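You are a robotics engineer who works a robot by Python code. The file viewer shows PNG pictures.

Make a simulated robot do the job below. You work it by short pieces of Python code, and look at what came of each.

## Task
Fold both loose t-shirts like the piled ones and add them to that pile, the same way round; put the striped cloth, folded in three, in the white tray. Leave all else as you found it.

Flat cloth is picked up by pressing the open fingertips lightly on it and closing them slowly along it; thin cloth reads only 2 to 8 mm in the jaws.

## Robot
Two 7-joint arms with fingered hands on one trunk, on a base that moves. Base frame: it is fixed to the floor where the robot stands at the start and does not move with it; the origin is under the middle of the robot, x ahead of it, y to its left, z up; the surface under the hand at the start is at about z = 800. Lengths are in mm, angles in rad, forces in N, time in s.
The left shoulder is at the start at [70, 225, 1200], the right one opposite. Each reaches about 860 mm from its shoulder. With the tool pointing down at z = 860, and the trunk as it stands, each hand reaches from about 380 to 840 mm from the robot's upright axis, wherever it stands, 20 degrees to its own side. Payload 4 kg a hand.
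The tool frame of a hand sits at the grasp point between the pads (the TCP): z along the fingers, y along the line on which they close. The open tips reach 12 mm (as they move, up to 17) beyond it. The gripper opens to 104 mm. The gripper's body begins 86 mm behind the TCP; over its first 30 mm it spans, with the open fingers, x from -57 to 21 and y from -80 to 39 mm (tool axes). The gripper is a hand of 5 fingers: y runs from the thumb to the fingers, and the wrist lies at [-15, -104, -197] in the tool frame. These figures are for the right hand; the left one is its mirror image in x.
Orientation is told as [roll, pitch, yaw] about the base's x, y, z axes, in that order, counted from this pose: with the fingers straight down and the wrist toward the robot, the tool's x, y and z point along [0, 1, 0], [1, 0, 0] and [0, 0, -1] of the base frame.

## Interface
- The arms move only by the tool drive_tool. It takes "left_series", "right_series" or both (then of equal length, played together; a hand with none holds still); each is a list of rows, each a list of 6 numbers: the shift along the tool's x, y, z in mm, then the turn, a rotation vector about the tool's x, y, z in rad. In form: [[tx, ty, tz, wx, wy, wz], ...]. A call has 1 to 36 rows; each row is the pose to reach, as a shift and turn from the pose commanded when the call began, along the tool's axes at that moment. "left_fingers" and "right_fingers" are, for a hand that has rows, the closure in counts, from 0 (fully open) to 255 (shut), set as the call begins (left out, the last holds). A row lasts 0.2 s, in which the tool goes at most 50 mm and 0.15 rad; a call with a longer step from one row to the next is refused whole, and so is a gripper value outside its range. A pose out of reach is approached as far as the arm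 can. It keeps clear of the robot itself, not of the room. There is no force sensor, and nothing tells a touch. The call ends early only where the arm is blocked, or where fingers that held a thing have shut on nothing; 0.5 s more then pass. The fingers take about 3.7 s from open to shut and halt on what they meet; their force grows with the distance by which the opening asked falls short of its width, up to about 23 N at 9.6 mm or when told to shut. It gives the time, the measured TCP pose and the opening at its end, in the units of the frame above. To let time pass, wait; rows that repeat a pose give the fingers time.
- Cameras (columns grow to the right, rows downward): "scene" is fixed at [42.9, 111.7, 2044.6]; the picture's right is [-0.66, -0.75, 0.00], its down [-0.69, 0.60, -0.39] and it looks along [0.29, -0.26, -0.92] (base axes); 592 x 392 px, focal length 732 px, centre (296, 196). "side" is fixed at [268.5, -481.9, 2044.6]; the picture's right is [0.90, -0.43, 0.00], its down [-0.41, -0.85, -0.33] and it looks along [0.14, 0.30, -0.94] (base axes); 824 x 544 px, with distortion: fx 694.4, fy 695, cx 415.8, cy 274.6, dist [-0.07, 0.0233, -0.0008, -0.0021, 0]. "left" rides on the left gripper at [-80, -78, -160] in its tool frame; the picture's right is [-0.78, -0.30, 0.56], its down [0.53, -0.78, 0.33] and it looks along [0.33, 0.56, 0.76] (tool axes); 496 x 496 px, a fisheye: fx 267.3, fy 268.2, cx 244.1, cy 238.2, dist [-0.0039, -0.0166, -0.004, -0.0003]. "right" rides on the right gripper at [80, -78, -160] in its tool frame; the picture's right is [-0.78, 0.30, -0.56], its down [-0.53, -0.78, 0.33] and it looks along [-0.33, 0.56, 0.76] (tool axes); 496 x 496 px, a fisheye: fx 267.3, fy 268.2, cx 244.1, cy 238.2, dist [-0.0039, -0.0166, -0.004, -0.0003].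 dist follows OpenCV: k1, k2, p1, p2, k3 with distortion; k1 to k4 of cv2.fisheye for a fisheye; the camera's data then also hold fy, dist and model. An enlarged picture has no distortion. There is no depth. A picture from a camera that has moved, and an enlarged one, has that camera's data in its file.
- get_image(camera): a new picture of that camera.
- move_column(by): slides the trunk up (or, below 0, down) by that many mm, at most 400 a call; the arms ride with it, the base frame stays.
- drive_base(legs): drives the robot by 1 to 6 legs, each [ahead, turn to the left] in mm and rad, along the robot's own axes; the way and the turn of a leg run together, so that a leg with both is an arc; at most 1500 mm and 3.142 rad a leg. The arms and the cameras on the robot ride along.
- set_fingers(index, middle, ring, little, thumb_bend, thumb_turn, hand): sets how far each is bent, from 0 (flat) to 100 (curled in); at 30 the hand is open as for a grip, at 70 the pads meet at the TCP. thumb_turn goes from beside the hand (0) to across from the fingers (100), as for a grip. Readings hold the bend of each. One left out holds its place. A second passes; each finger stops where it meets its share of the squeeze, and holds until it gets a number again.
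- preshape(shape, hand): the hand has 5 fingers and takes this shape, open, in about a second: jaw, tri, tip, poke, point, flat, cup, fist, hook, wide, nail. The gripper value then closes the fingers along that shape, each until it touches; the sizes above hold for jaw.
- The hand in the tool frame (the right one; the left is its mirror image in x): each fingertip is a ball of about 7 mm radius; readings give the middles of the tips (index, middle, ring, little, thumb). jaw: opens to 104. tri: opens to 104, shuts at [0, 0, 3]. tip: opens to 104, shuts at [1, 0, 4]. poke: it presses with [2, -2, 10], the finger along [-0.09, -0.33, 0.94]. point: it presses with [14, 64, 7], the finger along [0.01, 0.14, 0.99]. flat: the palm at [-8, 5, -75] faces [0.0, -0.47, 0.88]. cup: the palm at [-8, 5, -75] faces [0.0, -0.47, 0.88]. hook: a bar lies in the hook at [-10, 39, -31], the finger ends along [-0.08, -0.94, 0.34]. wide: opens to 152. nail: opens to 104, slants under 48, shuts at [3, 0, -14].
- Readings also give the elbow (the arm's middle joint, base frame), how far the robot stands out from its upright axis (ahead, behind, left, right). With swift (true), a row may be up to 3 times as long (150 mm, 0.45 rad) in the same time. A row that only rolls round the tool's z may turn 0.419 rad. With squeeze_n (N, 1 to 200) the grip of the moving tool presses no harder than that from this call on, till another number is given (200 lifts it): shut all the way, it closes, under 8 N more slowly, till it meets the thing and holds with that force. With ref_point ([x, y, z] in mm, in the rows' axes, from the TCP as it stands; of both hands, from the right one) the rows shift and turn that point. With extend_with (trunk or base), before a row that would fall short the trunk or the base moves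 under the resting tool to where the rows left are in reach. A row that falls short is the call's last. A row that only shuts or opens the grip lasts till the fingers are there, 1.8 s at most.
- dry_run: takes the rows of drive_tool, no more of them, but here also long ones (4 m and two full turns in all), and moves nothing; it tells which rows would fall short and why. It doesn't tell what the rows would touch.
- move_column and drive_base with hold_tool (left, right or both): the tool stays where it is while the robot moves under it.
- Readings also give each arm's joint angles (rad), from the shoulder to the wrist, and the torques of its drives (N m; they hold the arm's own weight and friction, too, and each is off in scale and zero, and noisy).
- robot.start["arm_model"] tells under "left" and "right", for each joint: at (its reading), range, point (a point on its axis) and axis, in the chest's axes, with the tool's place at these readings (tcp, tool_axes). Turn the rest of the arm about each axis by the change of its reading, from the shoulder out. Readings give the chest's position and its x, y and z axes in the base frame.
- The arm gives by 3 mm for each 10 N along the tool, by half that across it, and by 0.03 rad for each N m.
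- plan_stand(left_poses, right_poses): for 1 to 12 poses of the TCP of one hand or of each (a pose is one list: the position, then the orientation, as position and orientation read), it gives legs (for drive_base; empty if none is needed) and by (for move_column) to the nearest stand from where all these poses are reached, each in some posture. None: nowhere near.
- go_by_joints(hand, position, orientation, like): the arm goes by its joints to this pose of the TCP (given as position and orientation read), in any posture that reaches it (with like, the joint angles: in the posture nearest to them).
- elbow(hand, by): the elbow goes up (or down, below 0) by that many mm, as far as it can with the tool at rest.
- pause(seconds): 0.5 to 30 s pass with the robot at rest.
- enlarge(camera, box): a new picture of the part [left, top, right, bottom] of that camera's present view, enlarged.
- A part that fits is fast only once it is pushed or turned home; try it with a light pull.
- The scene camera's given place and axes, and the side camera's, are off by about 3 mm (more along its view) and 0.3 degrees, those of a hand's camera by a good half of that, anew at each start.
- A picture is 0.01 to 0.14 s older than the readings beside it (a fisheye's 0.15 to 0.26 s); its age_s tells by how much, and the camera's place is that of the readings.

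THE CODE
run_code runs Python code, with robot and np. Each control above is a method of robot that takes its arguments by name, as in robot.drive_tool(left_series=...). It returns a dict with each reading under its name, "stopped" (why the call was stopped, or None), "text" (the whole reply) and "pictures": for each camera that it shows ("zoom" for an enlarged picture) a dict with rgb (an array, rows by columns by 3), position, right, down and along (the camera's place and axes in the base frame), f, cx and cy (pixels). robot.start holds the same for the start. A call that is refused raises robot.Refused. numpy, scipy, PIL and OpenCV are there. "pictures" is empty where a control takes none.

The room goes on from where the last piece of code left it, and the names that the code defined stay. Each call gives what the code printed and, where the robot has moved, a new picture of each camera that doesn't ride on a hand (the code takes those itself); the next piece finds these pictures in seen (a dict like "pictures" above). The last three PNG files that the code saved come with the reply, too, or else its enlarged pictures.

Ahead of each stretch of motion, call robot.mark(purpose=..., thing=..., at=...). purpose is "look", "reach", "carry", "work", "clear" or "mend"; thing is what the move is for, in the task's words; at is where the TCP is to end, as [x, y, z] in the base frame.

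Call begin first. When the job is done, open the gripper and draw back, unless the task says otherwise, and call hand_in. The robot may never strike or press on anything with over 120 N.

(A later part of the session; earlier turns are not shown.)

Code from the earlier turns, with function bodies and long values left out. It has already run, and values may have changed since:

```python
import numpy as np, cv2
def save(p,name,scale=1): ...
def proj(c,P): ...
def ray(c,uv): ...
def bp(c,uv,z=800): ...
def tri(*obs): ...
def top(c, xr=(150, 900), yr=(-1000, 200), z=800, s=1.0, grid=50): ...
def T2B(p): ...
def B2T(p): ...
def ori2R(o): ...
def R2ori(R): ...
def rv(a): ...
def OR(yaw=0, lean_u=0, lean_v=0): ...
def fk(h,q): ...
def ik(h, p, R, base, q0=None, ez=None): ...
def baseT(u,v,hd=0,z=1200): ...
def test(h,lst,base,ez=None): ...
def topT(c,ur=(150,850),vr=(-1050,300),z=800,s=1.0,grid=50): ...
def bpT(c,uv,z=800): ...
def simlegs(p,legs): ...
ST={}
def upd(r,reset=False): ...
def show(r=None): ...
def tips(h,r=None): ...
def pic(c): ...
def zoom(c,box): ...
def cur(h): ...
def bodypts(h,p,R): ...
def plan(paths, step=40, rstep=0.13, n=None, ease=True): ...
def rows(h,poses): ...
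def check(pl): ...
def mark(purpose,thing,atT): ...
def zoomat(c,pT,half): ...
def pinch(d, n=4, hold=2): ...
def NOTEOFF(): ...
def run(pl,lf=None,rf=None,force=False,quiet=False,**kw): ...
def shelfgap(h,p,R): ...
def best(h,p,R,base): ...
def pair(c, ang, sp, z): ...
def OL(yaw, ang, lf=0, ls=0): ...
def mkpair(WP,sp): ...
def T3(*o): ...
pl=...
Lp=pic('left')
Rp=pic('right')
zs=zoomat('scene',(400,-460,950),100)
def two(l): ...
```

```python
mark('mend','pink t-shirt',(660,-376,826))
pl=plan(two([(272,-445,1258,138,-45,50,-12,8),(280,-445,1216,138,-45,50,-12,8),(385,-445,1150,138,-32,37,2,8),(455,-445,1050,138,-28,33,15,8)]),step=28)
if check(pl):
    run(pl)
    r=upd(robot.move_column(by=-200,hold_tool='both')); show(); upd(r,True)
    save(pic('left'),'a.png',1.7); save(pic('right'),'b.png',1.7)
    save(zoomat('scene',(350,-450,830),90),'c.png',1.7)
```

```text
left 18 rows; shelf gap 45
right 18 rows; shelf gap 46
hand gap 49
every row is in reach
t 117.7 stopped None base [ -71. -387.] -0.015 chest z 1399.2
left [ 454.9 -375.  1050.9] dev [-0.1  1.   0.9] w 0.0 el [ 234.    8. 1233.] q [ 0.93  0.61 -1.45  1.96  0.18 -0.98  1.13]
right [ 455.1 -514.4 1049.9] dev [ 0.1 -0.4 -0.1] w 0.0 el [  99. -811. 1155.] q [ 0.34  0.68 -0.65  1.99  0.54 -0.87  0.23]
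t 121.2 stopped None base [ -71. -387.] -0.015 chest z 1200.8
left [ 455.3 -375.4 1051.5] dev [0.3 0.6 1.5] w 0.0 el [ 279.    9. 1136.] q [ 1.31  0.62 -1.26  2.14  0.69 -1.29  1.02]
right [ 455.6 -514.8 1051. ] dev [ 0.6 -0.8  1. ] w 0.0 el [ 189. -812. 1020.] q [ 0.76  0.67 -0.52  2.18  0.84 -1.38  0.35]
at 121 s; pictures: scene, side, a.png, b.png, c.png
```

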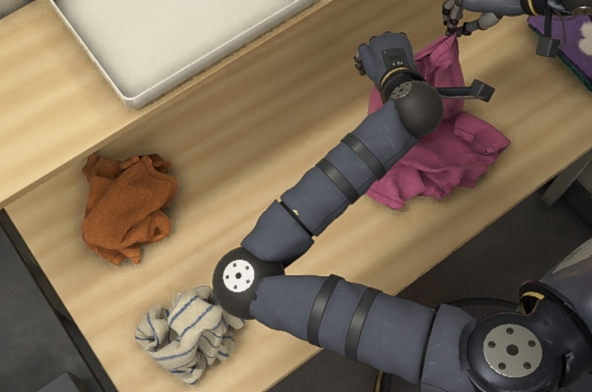

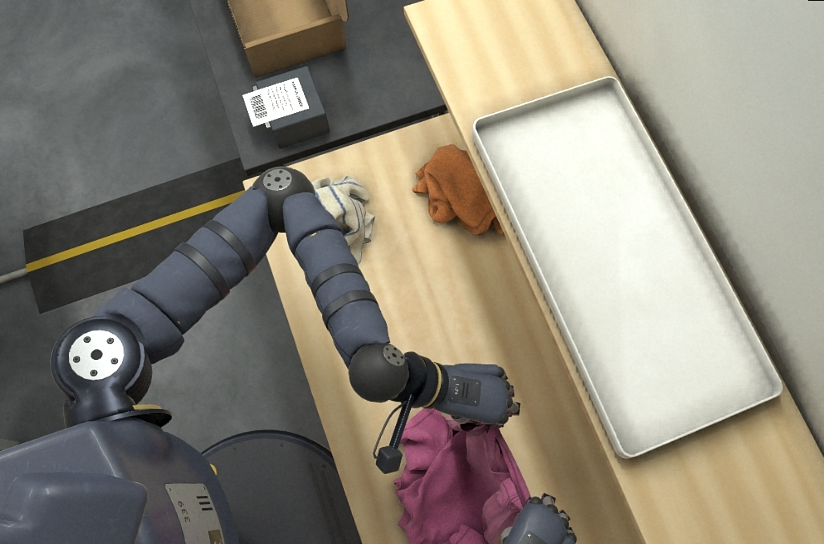

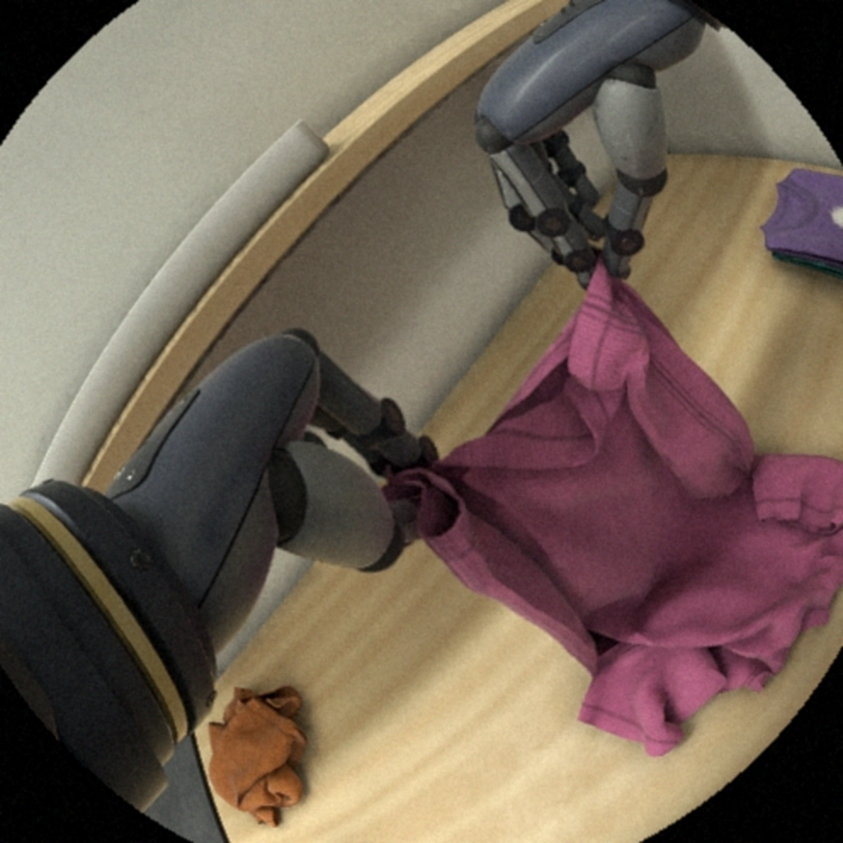

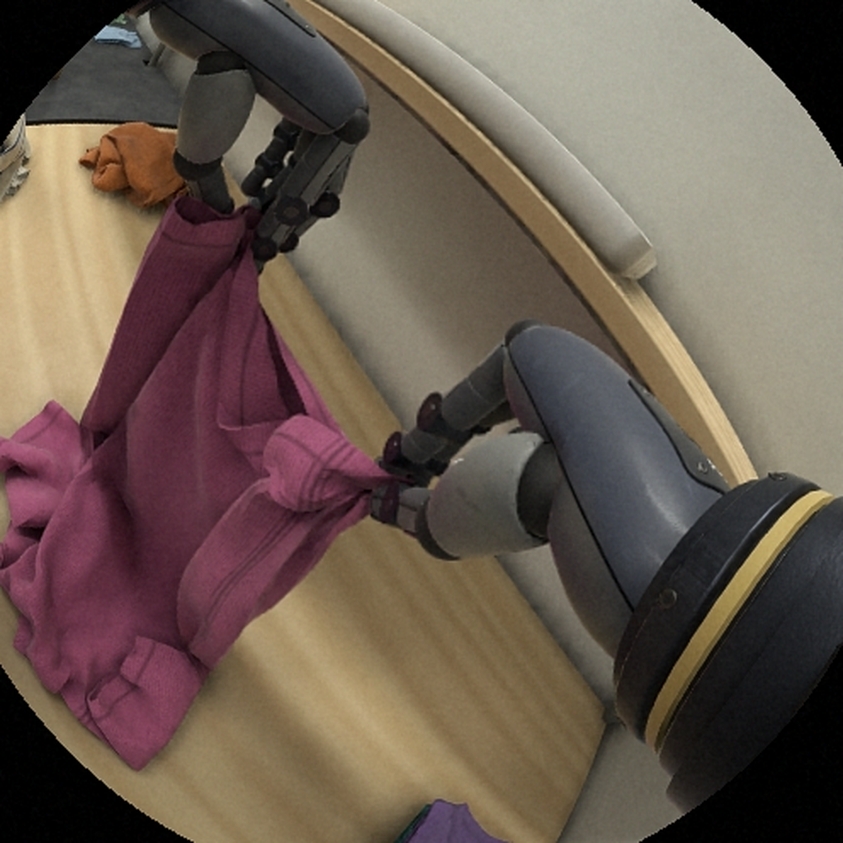

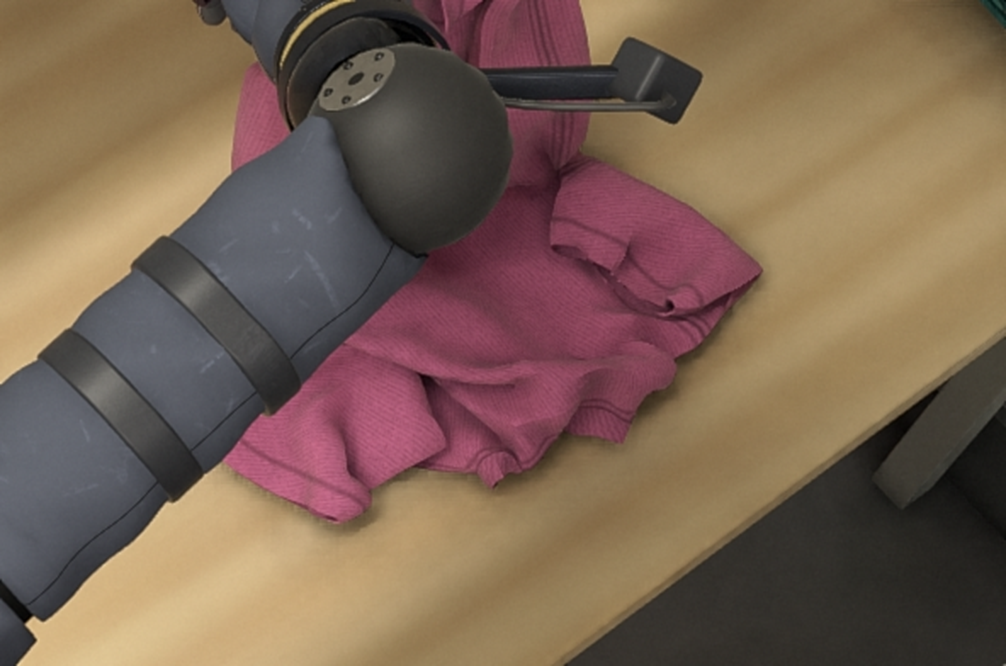

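```python
pl=plan(two([(530,-445,965,140,-26,30,25,8),(610,-445,880,142,-25,28,28,8),(690,-445,828,144,-25,25,28,8)]),step=25)
if check(pl):
    run(pl)
    save(topT(zoomat('scene',(450,-450,810),140),(200,750),(-720,-170),808,1.7),'a.png')
    save(pic('right'),'b.png',1.7)
```

```text
left 15 rows; shelf gap 42
right 15 rows; shelf gap 43
hand gap 45
every row is in reach
t 124.8 stopped None base [ -71. -387.] -0.015 chest z 1199.1
left [ 689.4 -373.2  827.5] dev [-0.6 -0.2 -0.5] w 0.0 el [ 287. -108. 1036.] q [ 1.03  0.24 -1.37  0.95  0.06 -0.37  1.08]
right [ 691.  -517.7  828.8] dev [ 1.  -0.7  0.8] w 0.0 el [ 232. -705.  985.] q [ 0.79  0.32 -0.78  1.01  0.68 -0.36 -0.05]
at 125 s; pictures: scene, side, a.png, b.png
```

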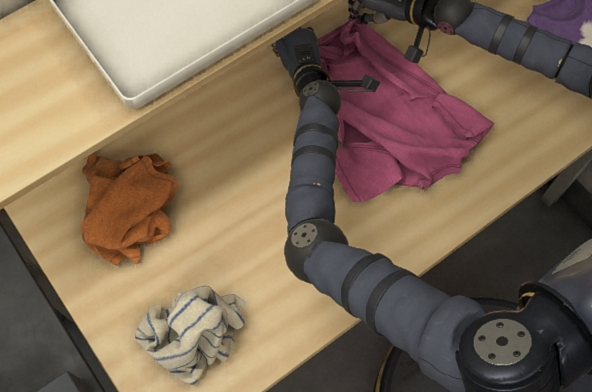

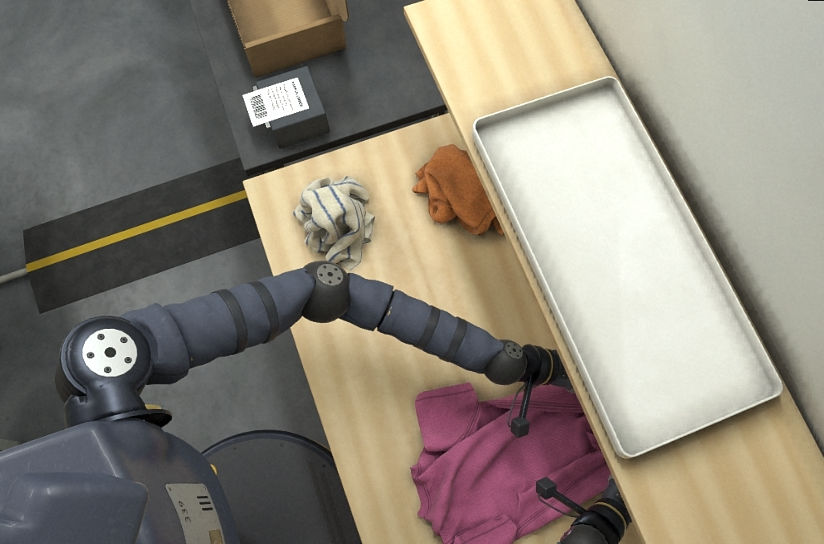

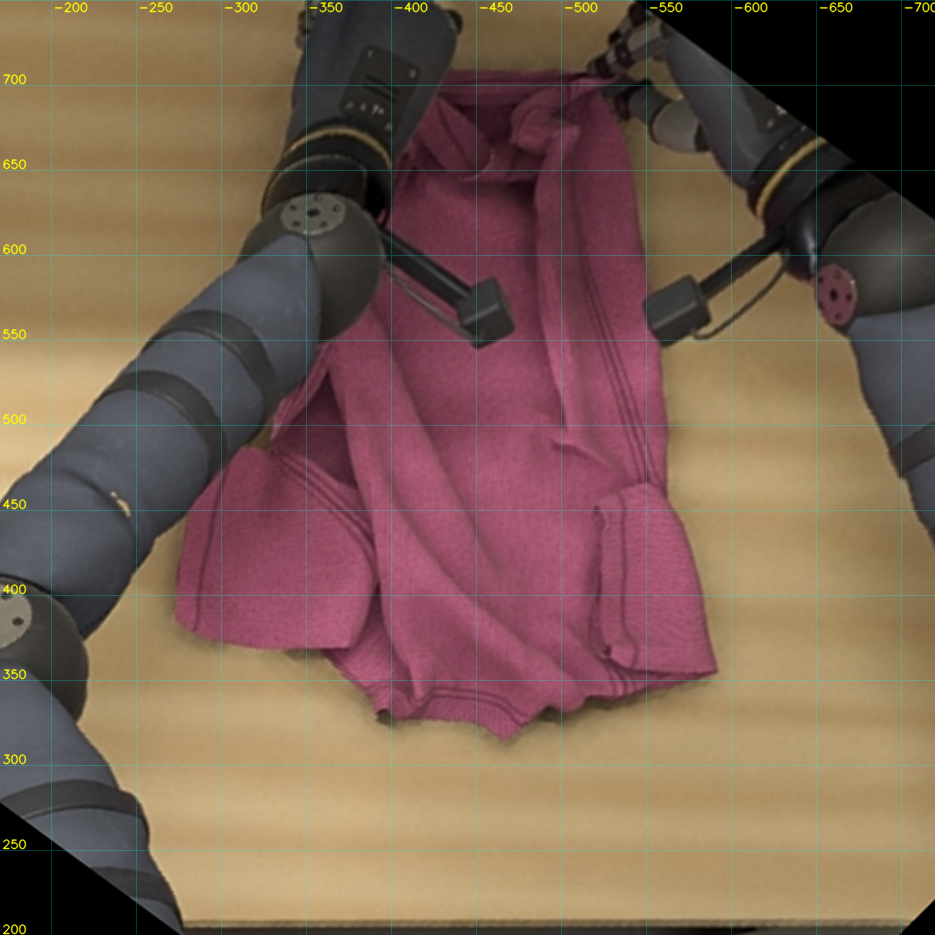

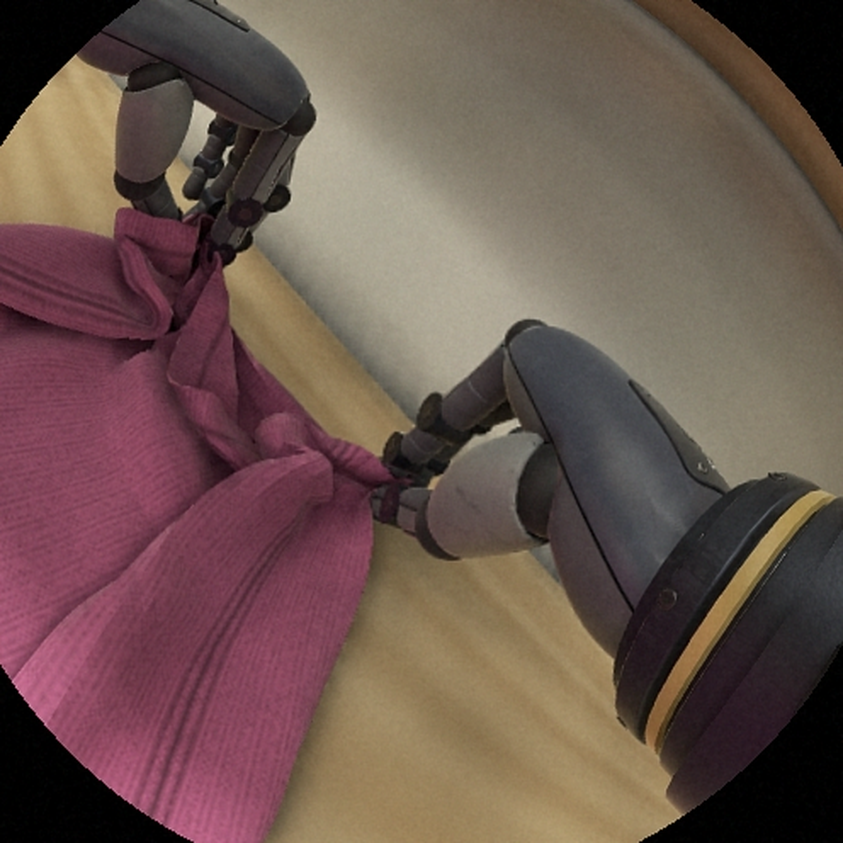

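```python
pl=plan({'left':[((694,-371,834),None),((670,-350,880),OR(-28,25,-6)),((480,-250,920),OR(-35,8,0))],
         'right':[((694,-519,834),None),((670,-545,880),OR(28,25,6)),((480,-640,920),OR(35,8,0))]},step=35)
for h in pl: pl[h]=[cur(h)]*3+pl[h]
if check(pl):
    run(pl,lf=160,rf=160)
    save(topT(zoomat('scene',(500,-450,810),120),(280,750),(-650,-220),808,2),'a.png')
    zr=zoomat('right',(660,-470,820),60); zl=zoomat('left',(660,-430,820),60)
    save(zr,'b.png',1.7); save(zl,'c.png',1.7)
```

```text
left 13 rows; shelf gap 46
right 13 rows; shelf gap 46
hand gap 45
every row is in reach
t 128.7 stopped None base [ -71. -387.] -0.015 chest z 1199.5
left [ 479.2 -250.4  919.7] dev [-0.8 -0.4 -0.3] w 39.1 el [ 223.   85. 1172.] q [ 1.46  0.92 -1.75  1.99  0.81 -0.77  0.78]
right [ 478.8 -640.1  920.1] dev [-1.2 -0.1  0.1] w 37.4 el [ 121. -886. 1063.] q [ 0.67  1.01 -0.73  1.92  1.05 -0.97  0.06]
at 129 s; pictures: scene, side, a.png, b.png, c.png
```

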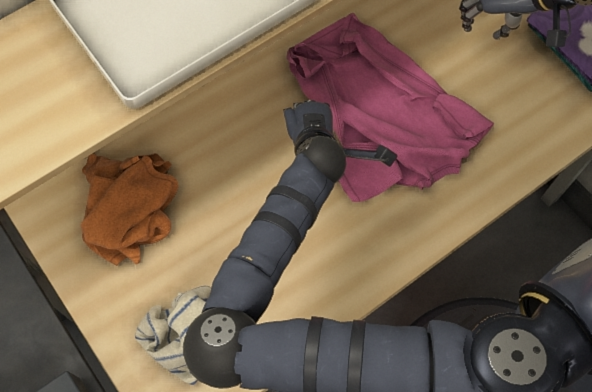

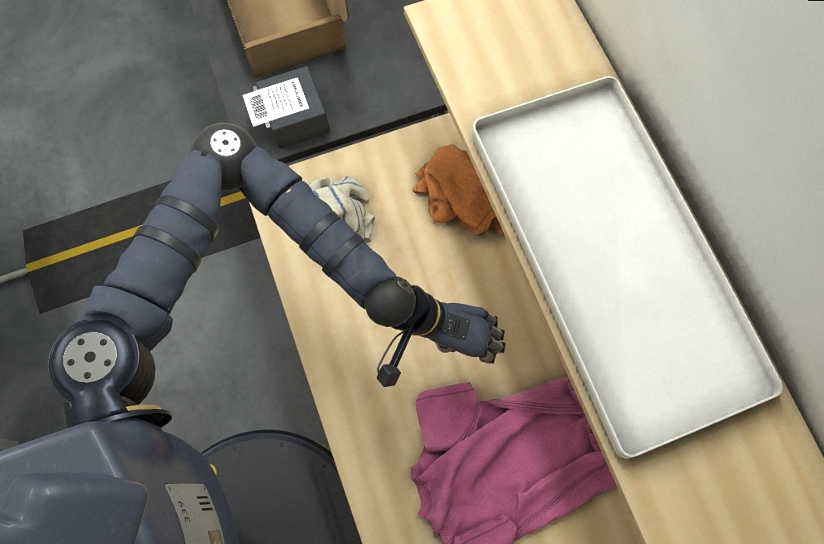

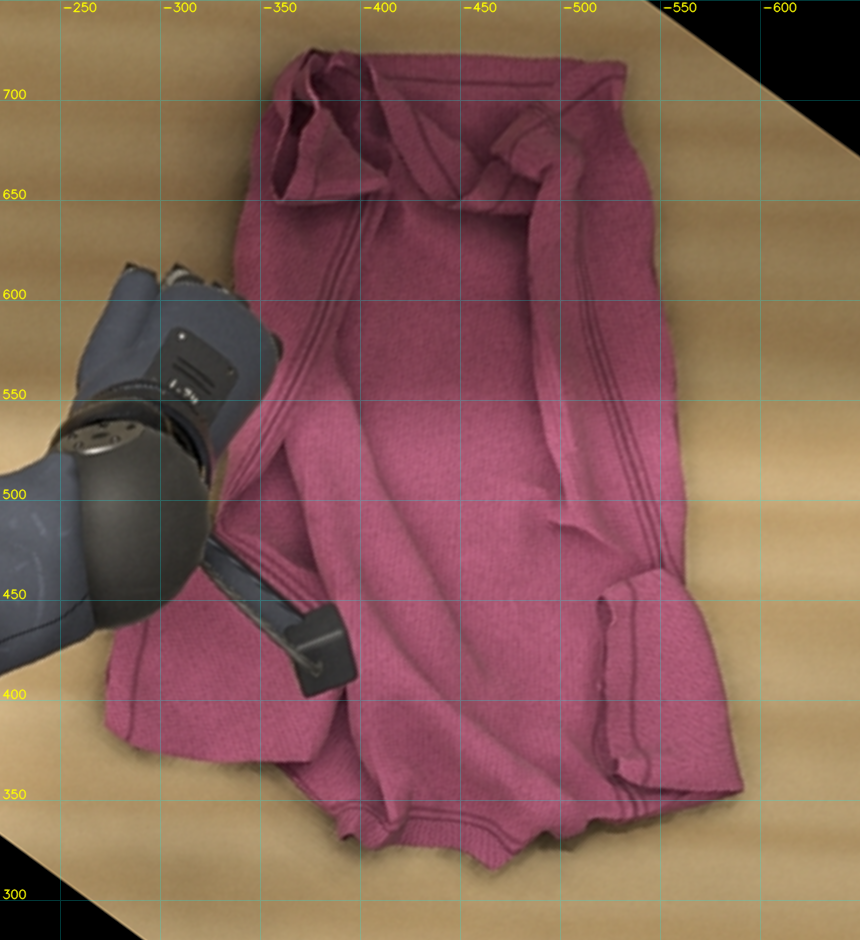

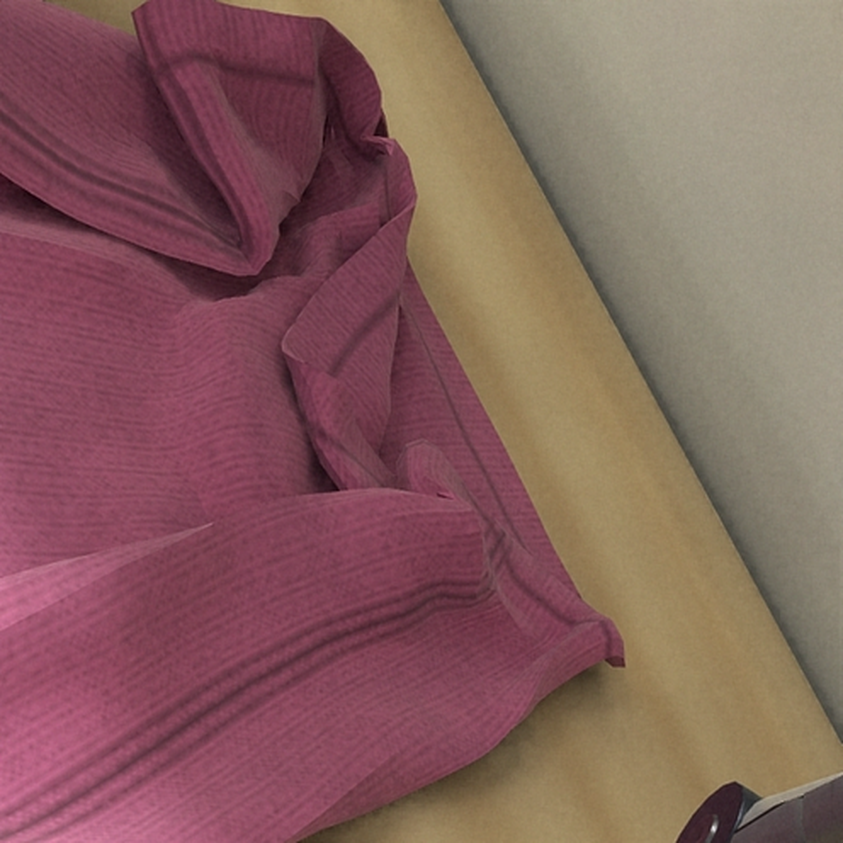

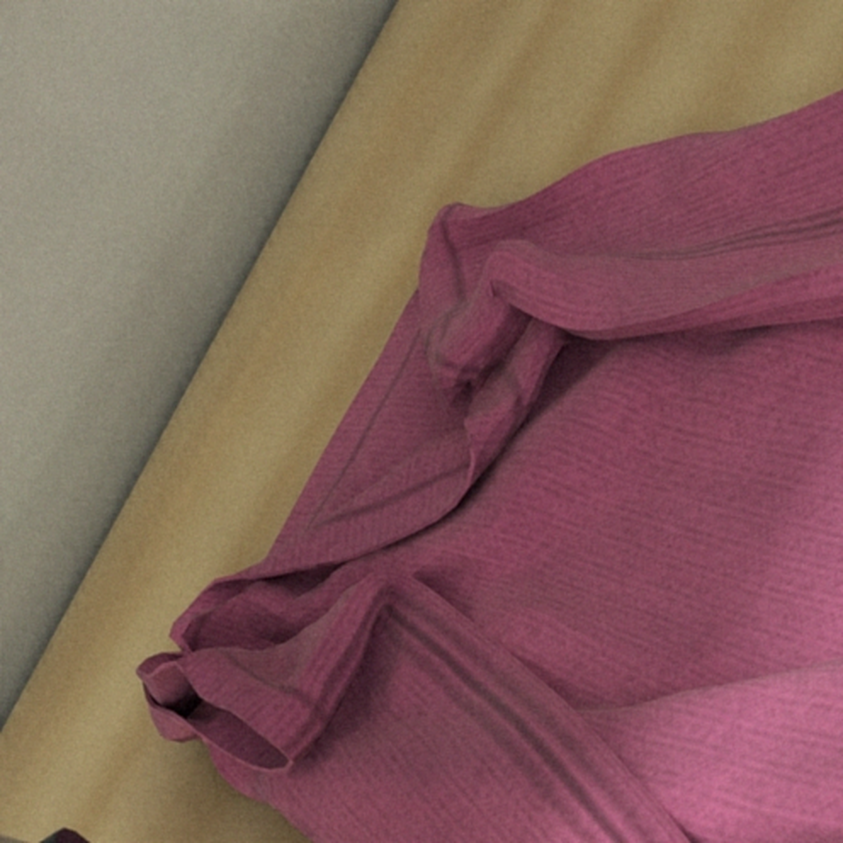

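```python
zr=zoomat('right',(390,-540,815),55); zd=zoomat('side',(390,-520,815),45); zs=zoomat('scene',(390,-540,815),33)
save(zr,'a.png',1.6); save(zd,'b.png',1.1); save(zs,'c.png',1.6)
zl=zoomat('left',(400,-290,810),70)
```

```text
at 129 s; pictures: a.png, b.png, c.png
```

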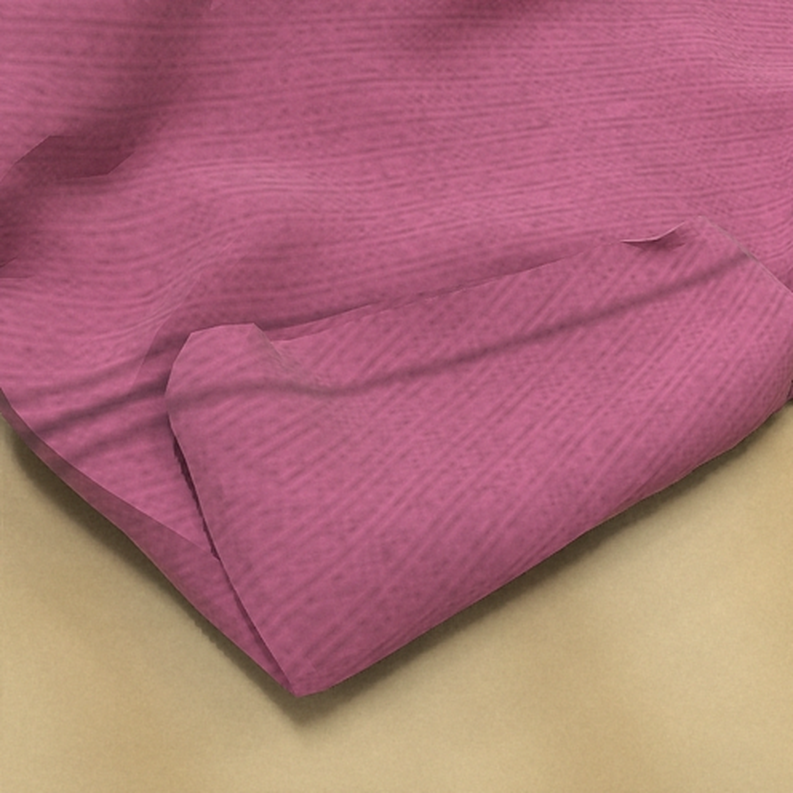

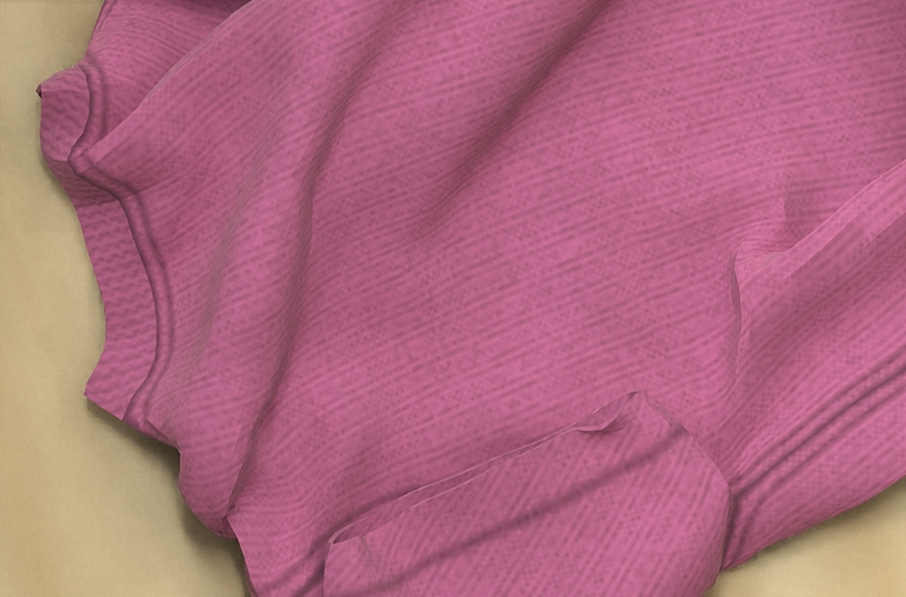

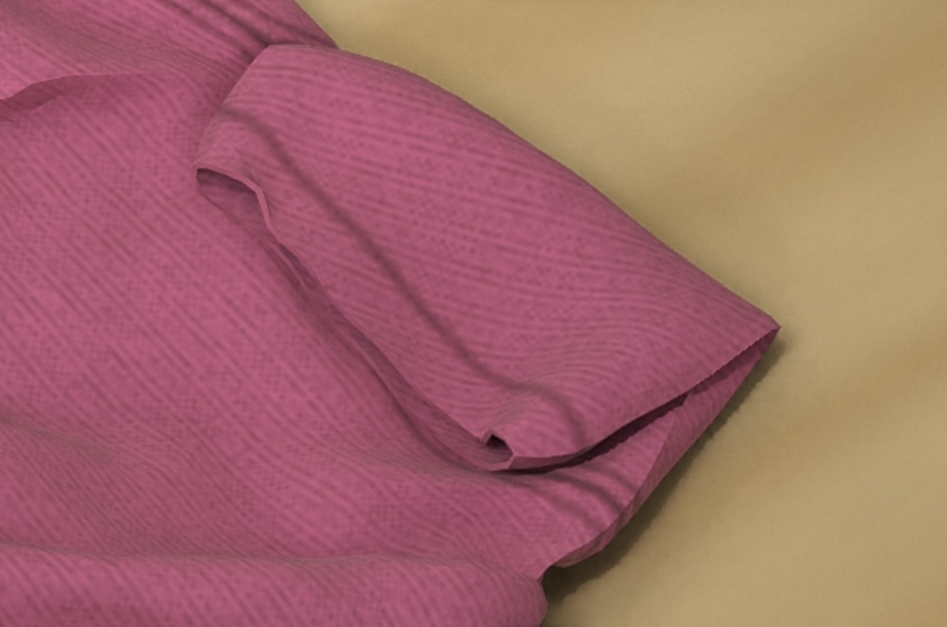

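```python
zd2=zoomat('side',(420,-320,815),60)
save(np.hstack([topT(zd2,(330,520),(-420,-230),806,2.5),topT(zl,(330,520),(-420,-230),806,2.5)]),'a.png')
save(np.hstack([topT(zd,(320,480),(-610,-470),818,2.5),topT(zr,(320,480),(-610,-470),818,2.5),topT(zs,(320,480),(-610,-470),818,2.5)]),'b.png')
```

```text
at 129 s; pictures: a.png, b.png
```

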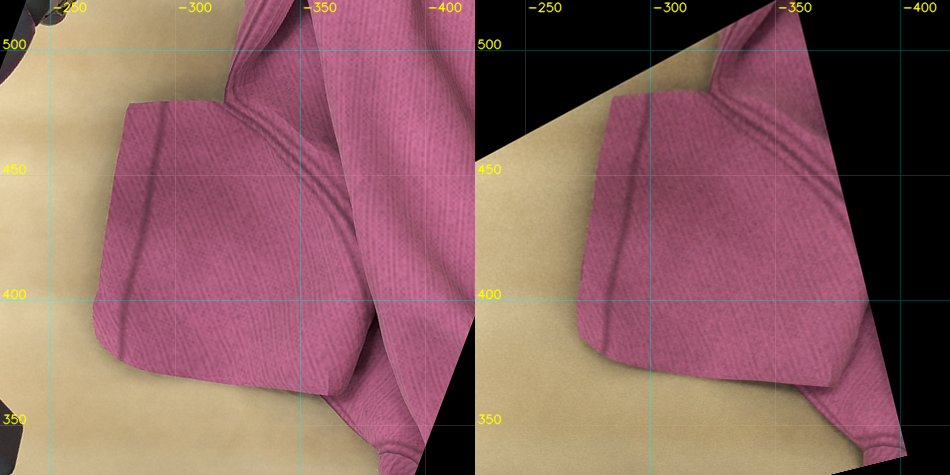

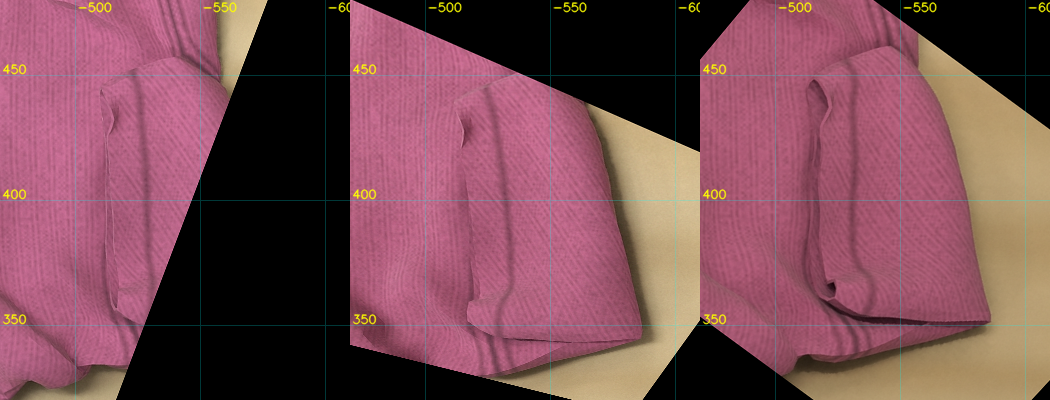

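```python
zr=zoomat('right',(660,-470,820),60); zl=zoomat('left',(660,-430,820),60); zs=zoomat('scene',(670,-440,820),45)
save(zs,'a.png',1.8)
print('L seam end',T3((zr,(137,12),1.7),(zl,(292,765),1.7)))
print('L seam kink',T3((zr,(255,272),1.7),(zl,(390,578),1.7)))
print('L hem other',T3((zr,(325,20),1.7),(zl,(190,655),1.7)))
print('R fold corner',T3((zr,(620,635),1.7),(zl,(450,207),1.7)))
print('R step top',T3((zr,(490,590),1.7),(zl,(510,243),1.7)))
print('R bump',T3((zr,(420,445),1.7),(zl,(450,378),1.7)))
save(np.vstack([np.hstack([topT(c,(600,740),(-560,-330),z,2) for c in (zl,zr,zs)]) for z in (815,835)]),'b.png')
```

```text
L seam end (array([ 630.6, -346.3,  827.7]), [1.4, 1.4])
L seam kink (array([ 645.5, -404.4,  812.7]), [4.0, 4.0])
L hem other (array([ 665.4, -361.1,  847.5]), [1.1, 1.1])
R fold corner (array([ 701.7, -519.6,  815.3]), [0.7, 0.7])
R step top (array([ 662.3, -500.8,  817.3]), [3.4, 3.4])
R bump (array([ 659.9, -460.4,  818.4]), [1.2, 1.2])
at 129 s; pictures: a.png, b.png
```

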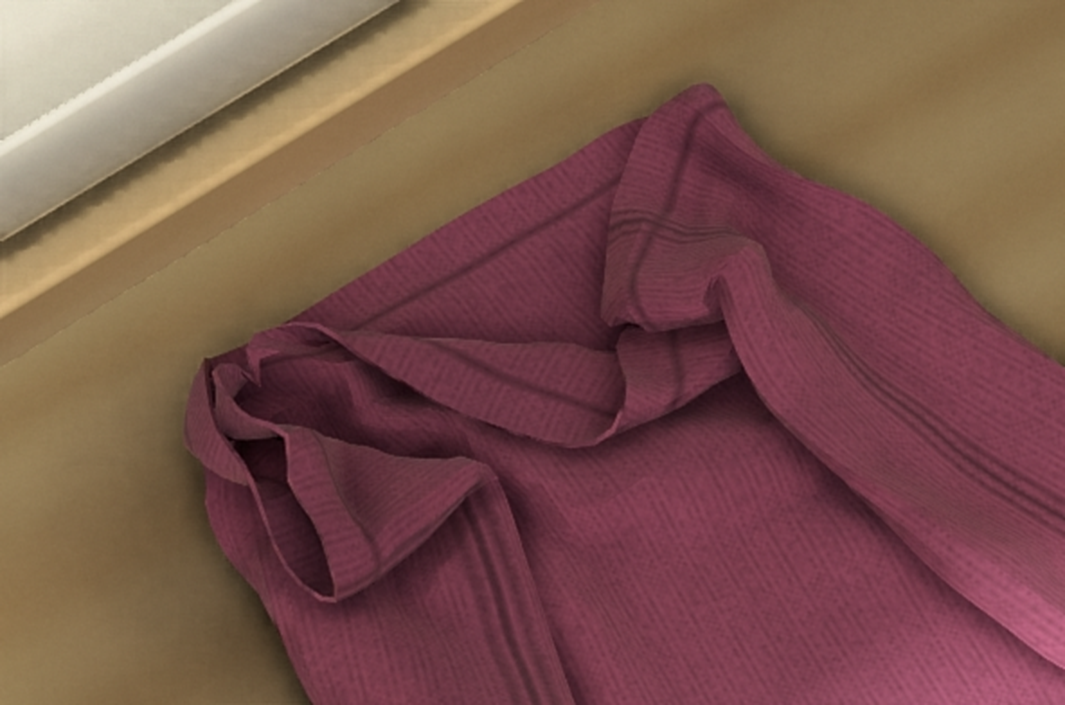

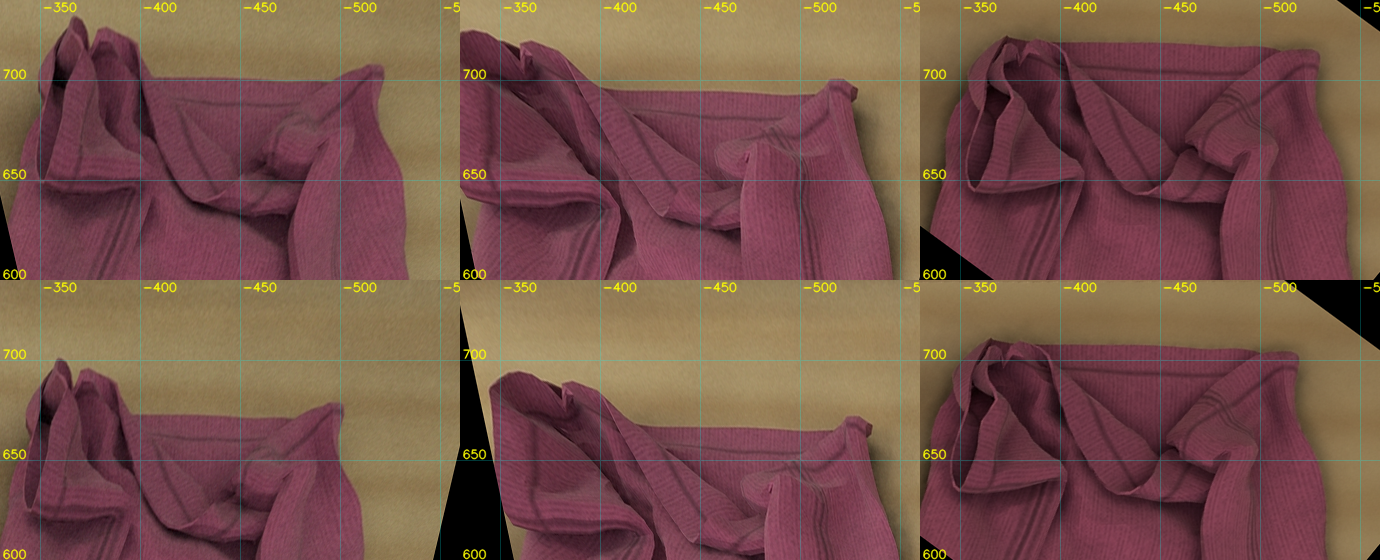

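```python
mark('mend','pink t-shirt',(640,-360,822))
pl=plan({'left':[((600,-335,885),OR(-24,10,-6)),((638,-359,866),OR(-20,2,-6)),((638,-359,823),OR(-20,0,-6))],
         'right':[((620,-525,875),OR(32,10,5)),((673,-488,852),OR(30,0,3)),((673,-488,816),OR(30,-2,3))]},step=30)
if check(pl):
    run(pl,lf=175,rf=160)
    for h in('left','right'): print(np.round(tips(h),1))
    save(zoom('left',[170,170,370,370]),'a.png',1.5)
    save(zoom('right',[130,170,330,370]),'b.png',1.5)
```

```text
left 12 rows; shelf gap 38
right 12 rows; shelf gap 38
hand gap 27
every row is in reach
t 131.5 stopped None base [ -71. -387.] -0.015 chest z 1199.5
left [ 637.1 -359.9  822.7] dev [-0.9 -0.9 -0.3] w 33.3 el [ 314. -100. 1104.] q [ 1.28  0.26 -1.65  0.97  1.12 -0.64  0.62]
right [ 672.8 -488.6  816.5] dev [-0.2 -0.6  0.5] w 37.4 el [ 298. -635. 1061.] q [ 1.1   0.1  -0.84  0.52  1.03 -0.85 -0.33]
[[ 657.  -373.4  820.5]
 [ 663.2 -358.8  817.8]
 [ 669.  -343.7  821.1]
 [ 676.  -327.9  831.1]
 [ 614.2 -352.4  818.8]]
[[ 692.6 -470.7  812.5]
 [ 701.  -484.6  811.7]
 [ 708.8 -498.7  814.7]
 [ 719.2 -511.6  826.5]
 [ 648.7 -501.6  813.5]]
at 131 s; pictures: scene, side, a.png, b.png
```

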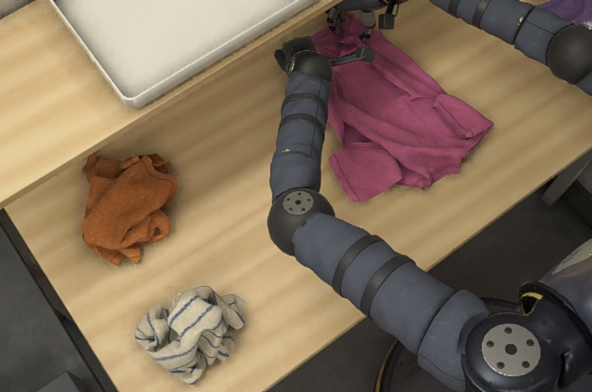

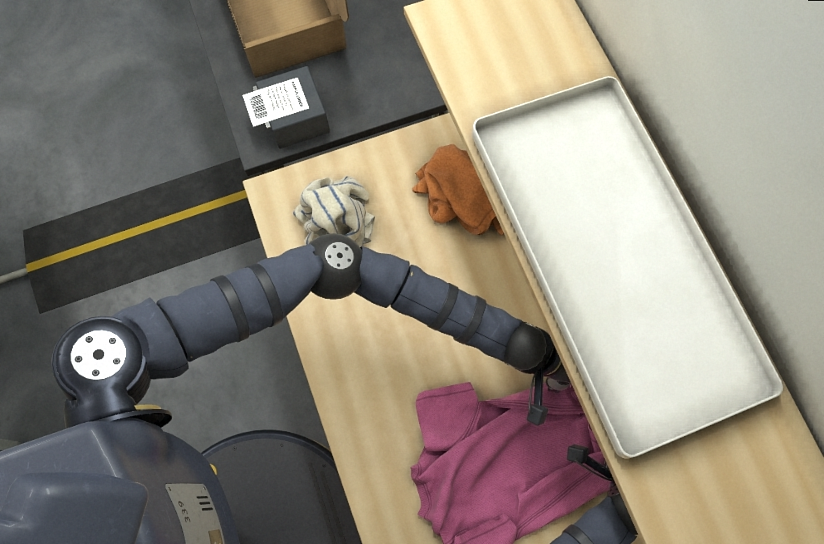

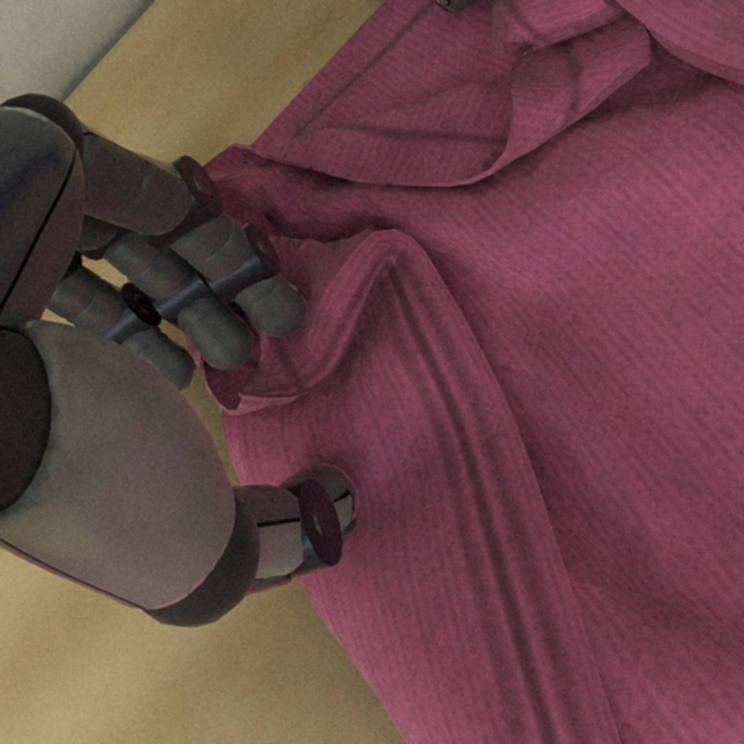

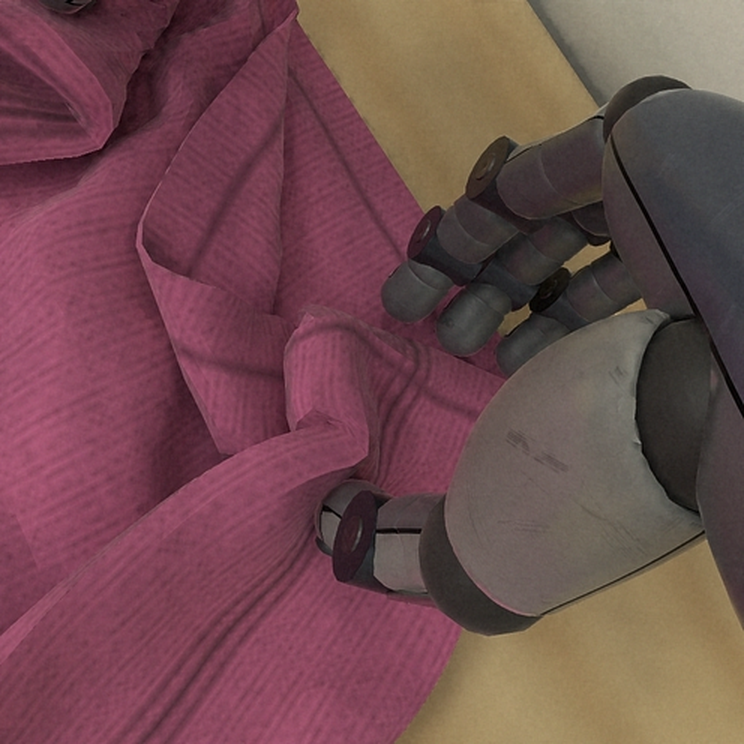

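```python
pinch({'left':(3,0,-1.5),'right':(0,0,-1.5)},n=4,hold=3)
pl=plan({'left':[((625,-350,865),OR(-22,10,-6)),((540,-315,950),OR(-25,22,-4)),((450,-300,1040),OR(-25,18,0))],
         'right':[((652,-496,865),OR(30,10,3)),((548,-535,950),OR(28,22,3)),((450,-550,1040),OR(25,18,0))]},step=30)
if check(pl):
    run(pl)
    save(pic('left'),'a.png',1.7); save(pic('right'),'b.png',1.7)
```

```text
t 134.8 stopped None base [ -71. -387.] -0.015 chest z 1199.5
left [ 639.7 -359.3  821.9] dev [-1.3 -0.3  0.4] w 0.0 el [ 315. -103. 1104.] q [ 1.28  0.25 -1.65  0.95  1.13 -0.63  0.6 ]
right [ 672.9 -488.8  816.4] dev [-0.1 -0.8  1.9] w 0.0 el [ 298. -634. 1062.] q [ 1.1   0.1  -0.84  0.52  1.03 -0.85 -0.34]
left 13 rows; shelf gap 52
right 13 rows; shelf gap 45
hand gap 29
every row is in reach
t 137.9 stopped None base [ -71. -387.] -0.015 chest z 1200.7
left [ 449.8 -300.  1039.7] dev [-0.2 -0.  -0.3] w 0.0 el [ 246.   64. 1195.] q [ 1.54  0.83 -1.54  2.26  0.68 -1.22  1.12]
right [ 449.7 -550.6 1039.9] dev [-0.3 -0.6 -0.1] w 0.0 el [ 173. -849. 1050.] q [ 0.8   0.82 -0.67  2.28  0.69 -1.38  0.54]
at 138 s; pictures: scene, side, a.png, b.png
```

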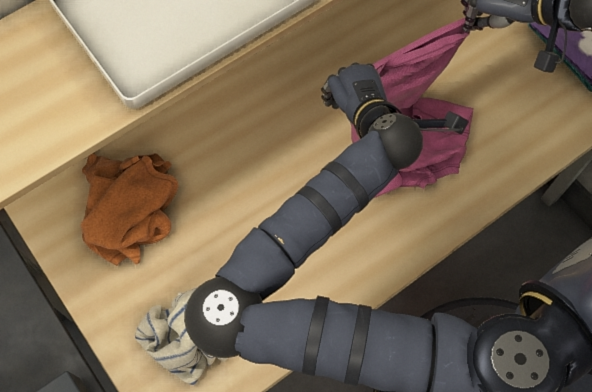

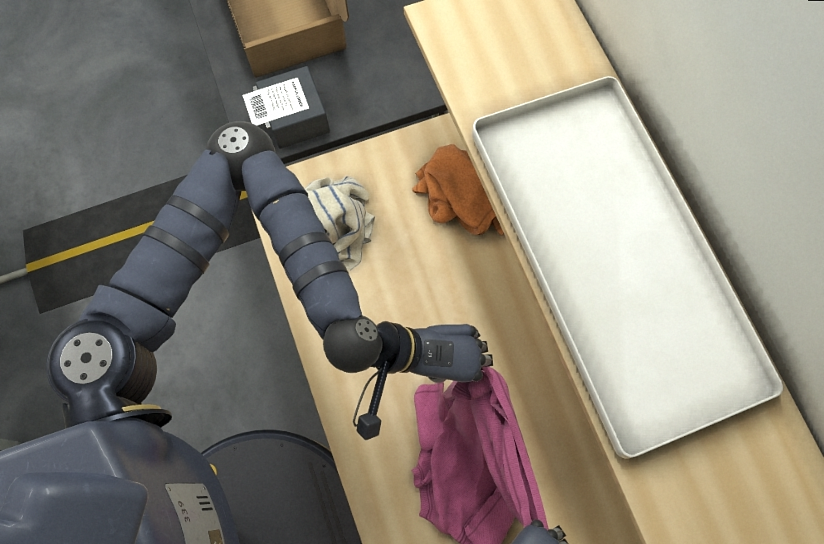

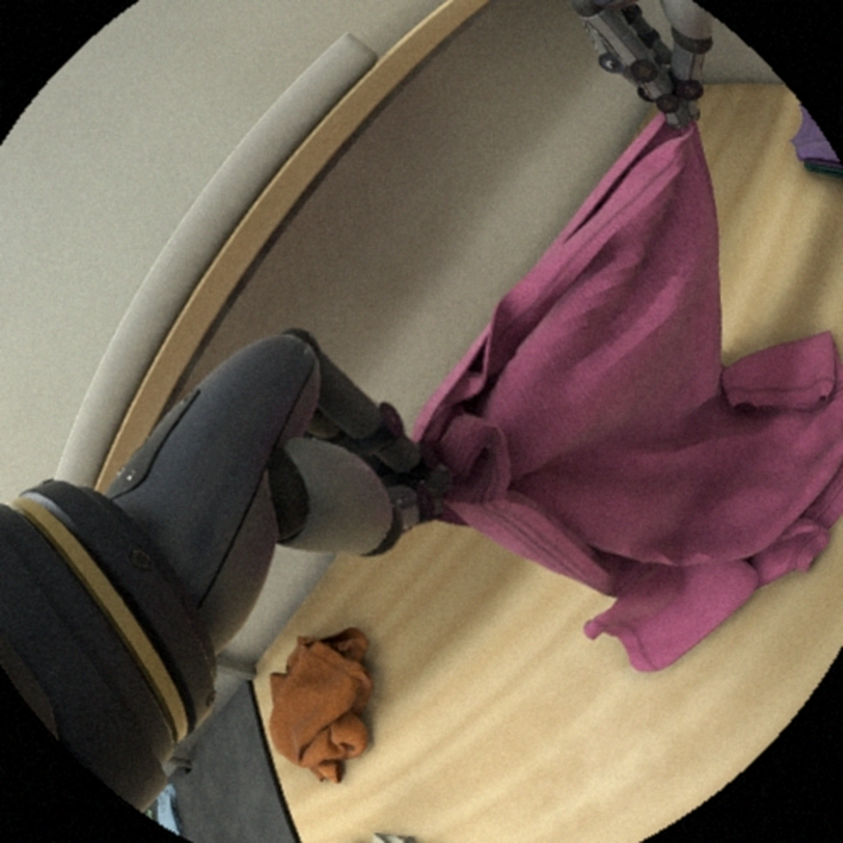

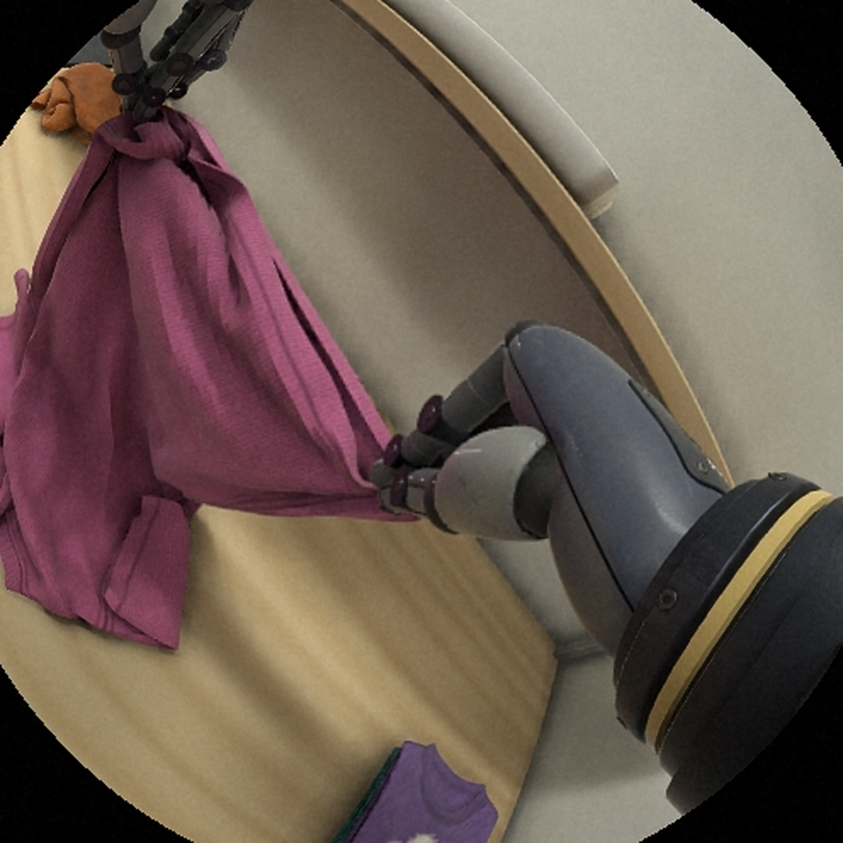

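```python
save(zoom('right',[20,20,180,180]),'a.png',1.8); save(zoom('left',[210,190,370,350]),'b.png',1.8)
save(zoomat('side',(450,-350,1030),55),'c.png',1.2)
print(ST['left_fingertips'],ST['right_fingertips'])
```

```text
[[-6.4, 1.6, 4.1], [11.5, 4.3, 5.3], [28.0, -0.9, 0.0], [41.5, 2.3, -11.9], [2.0, -5.0, 1.9]] [[6.8, 2.5, 3.8], [-13.6, 3.4, 4.4], [-27.3, -1.0, -0.2], [-43.0, 1.8, -12.6], [-1.4, -2.9, 4.5]]
at 139 s; pictures: a.png, b.png, c.png
```

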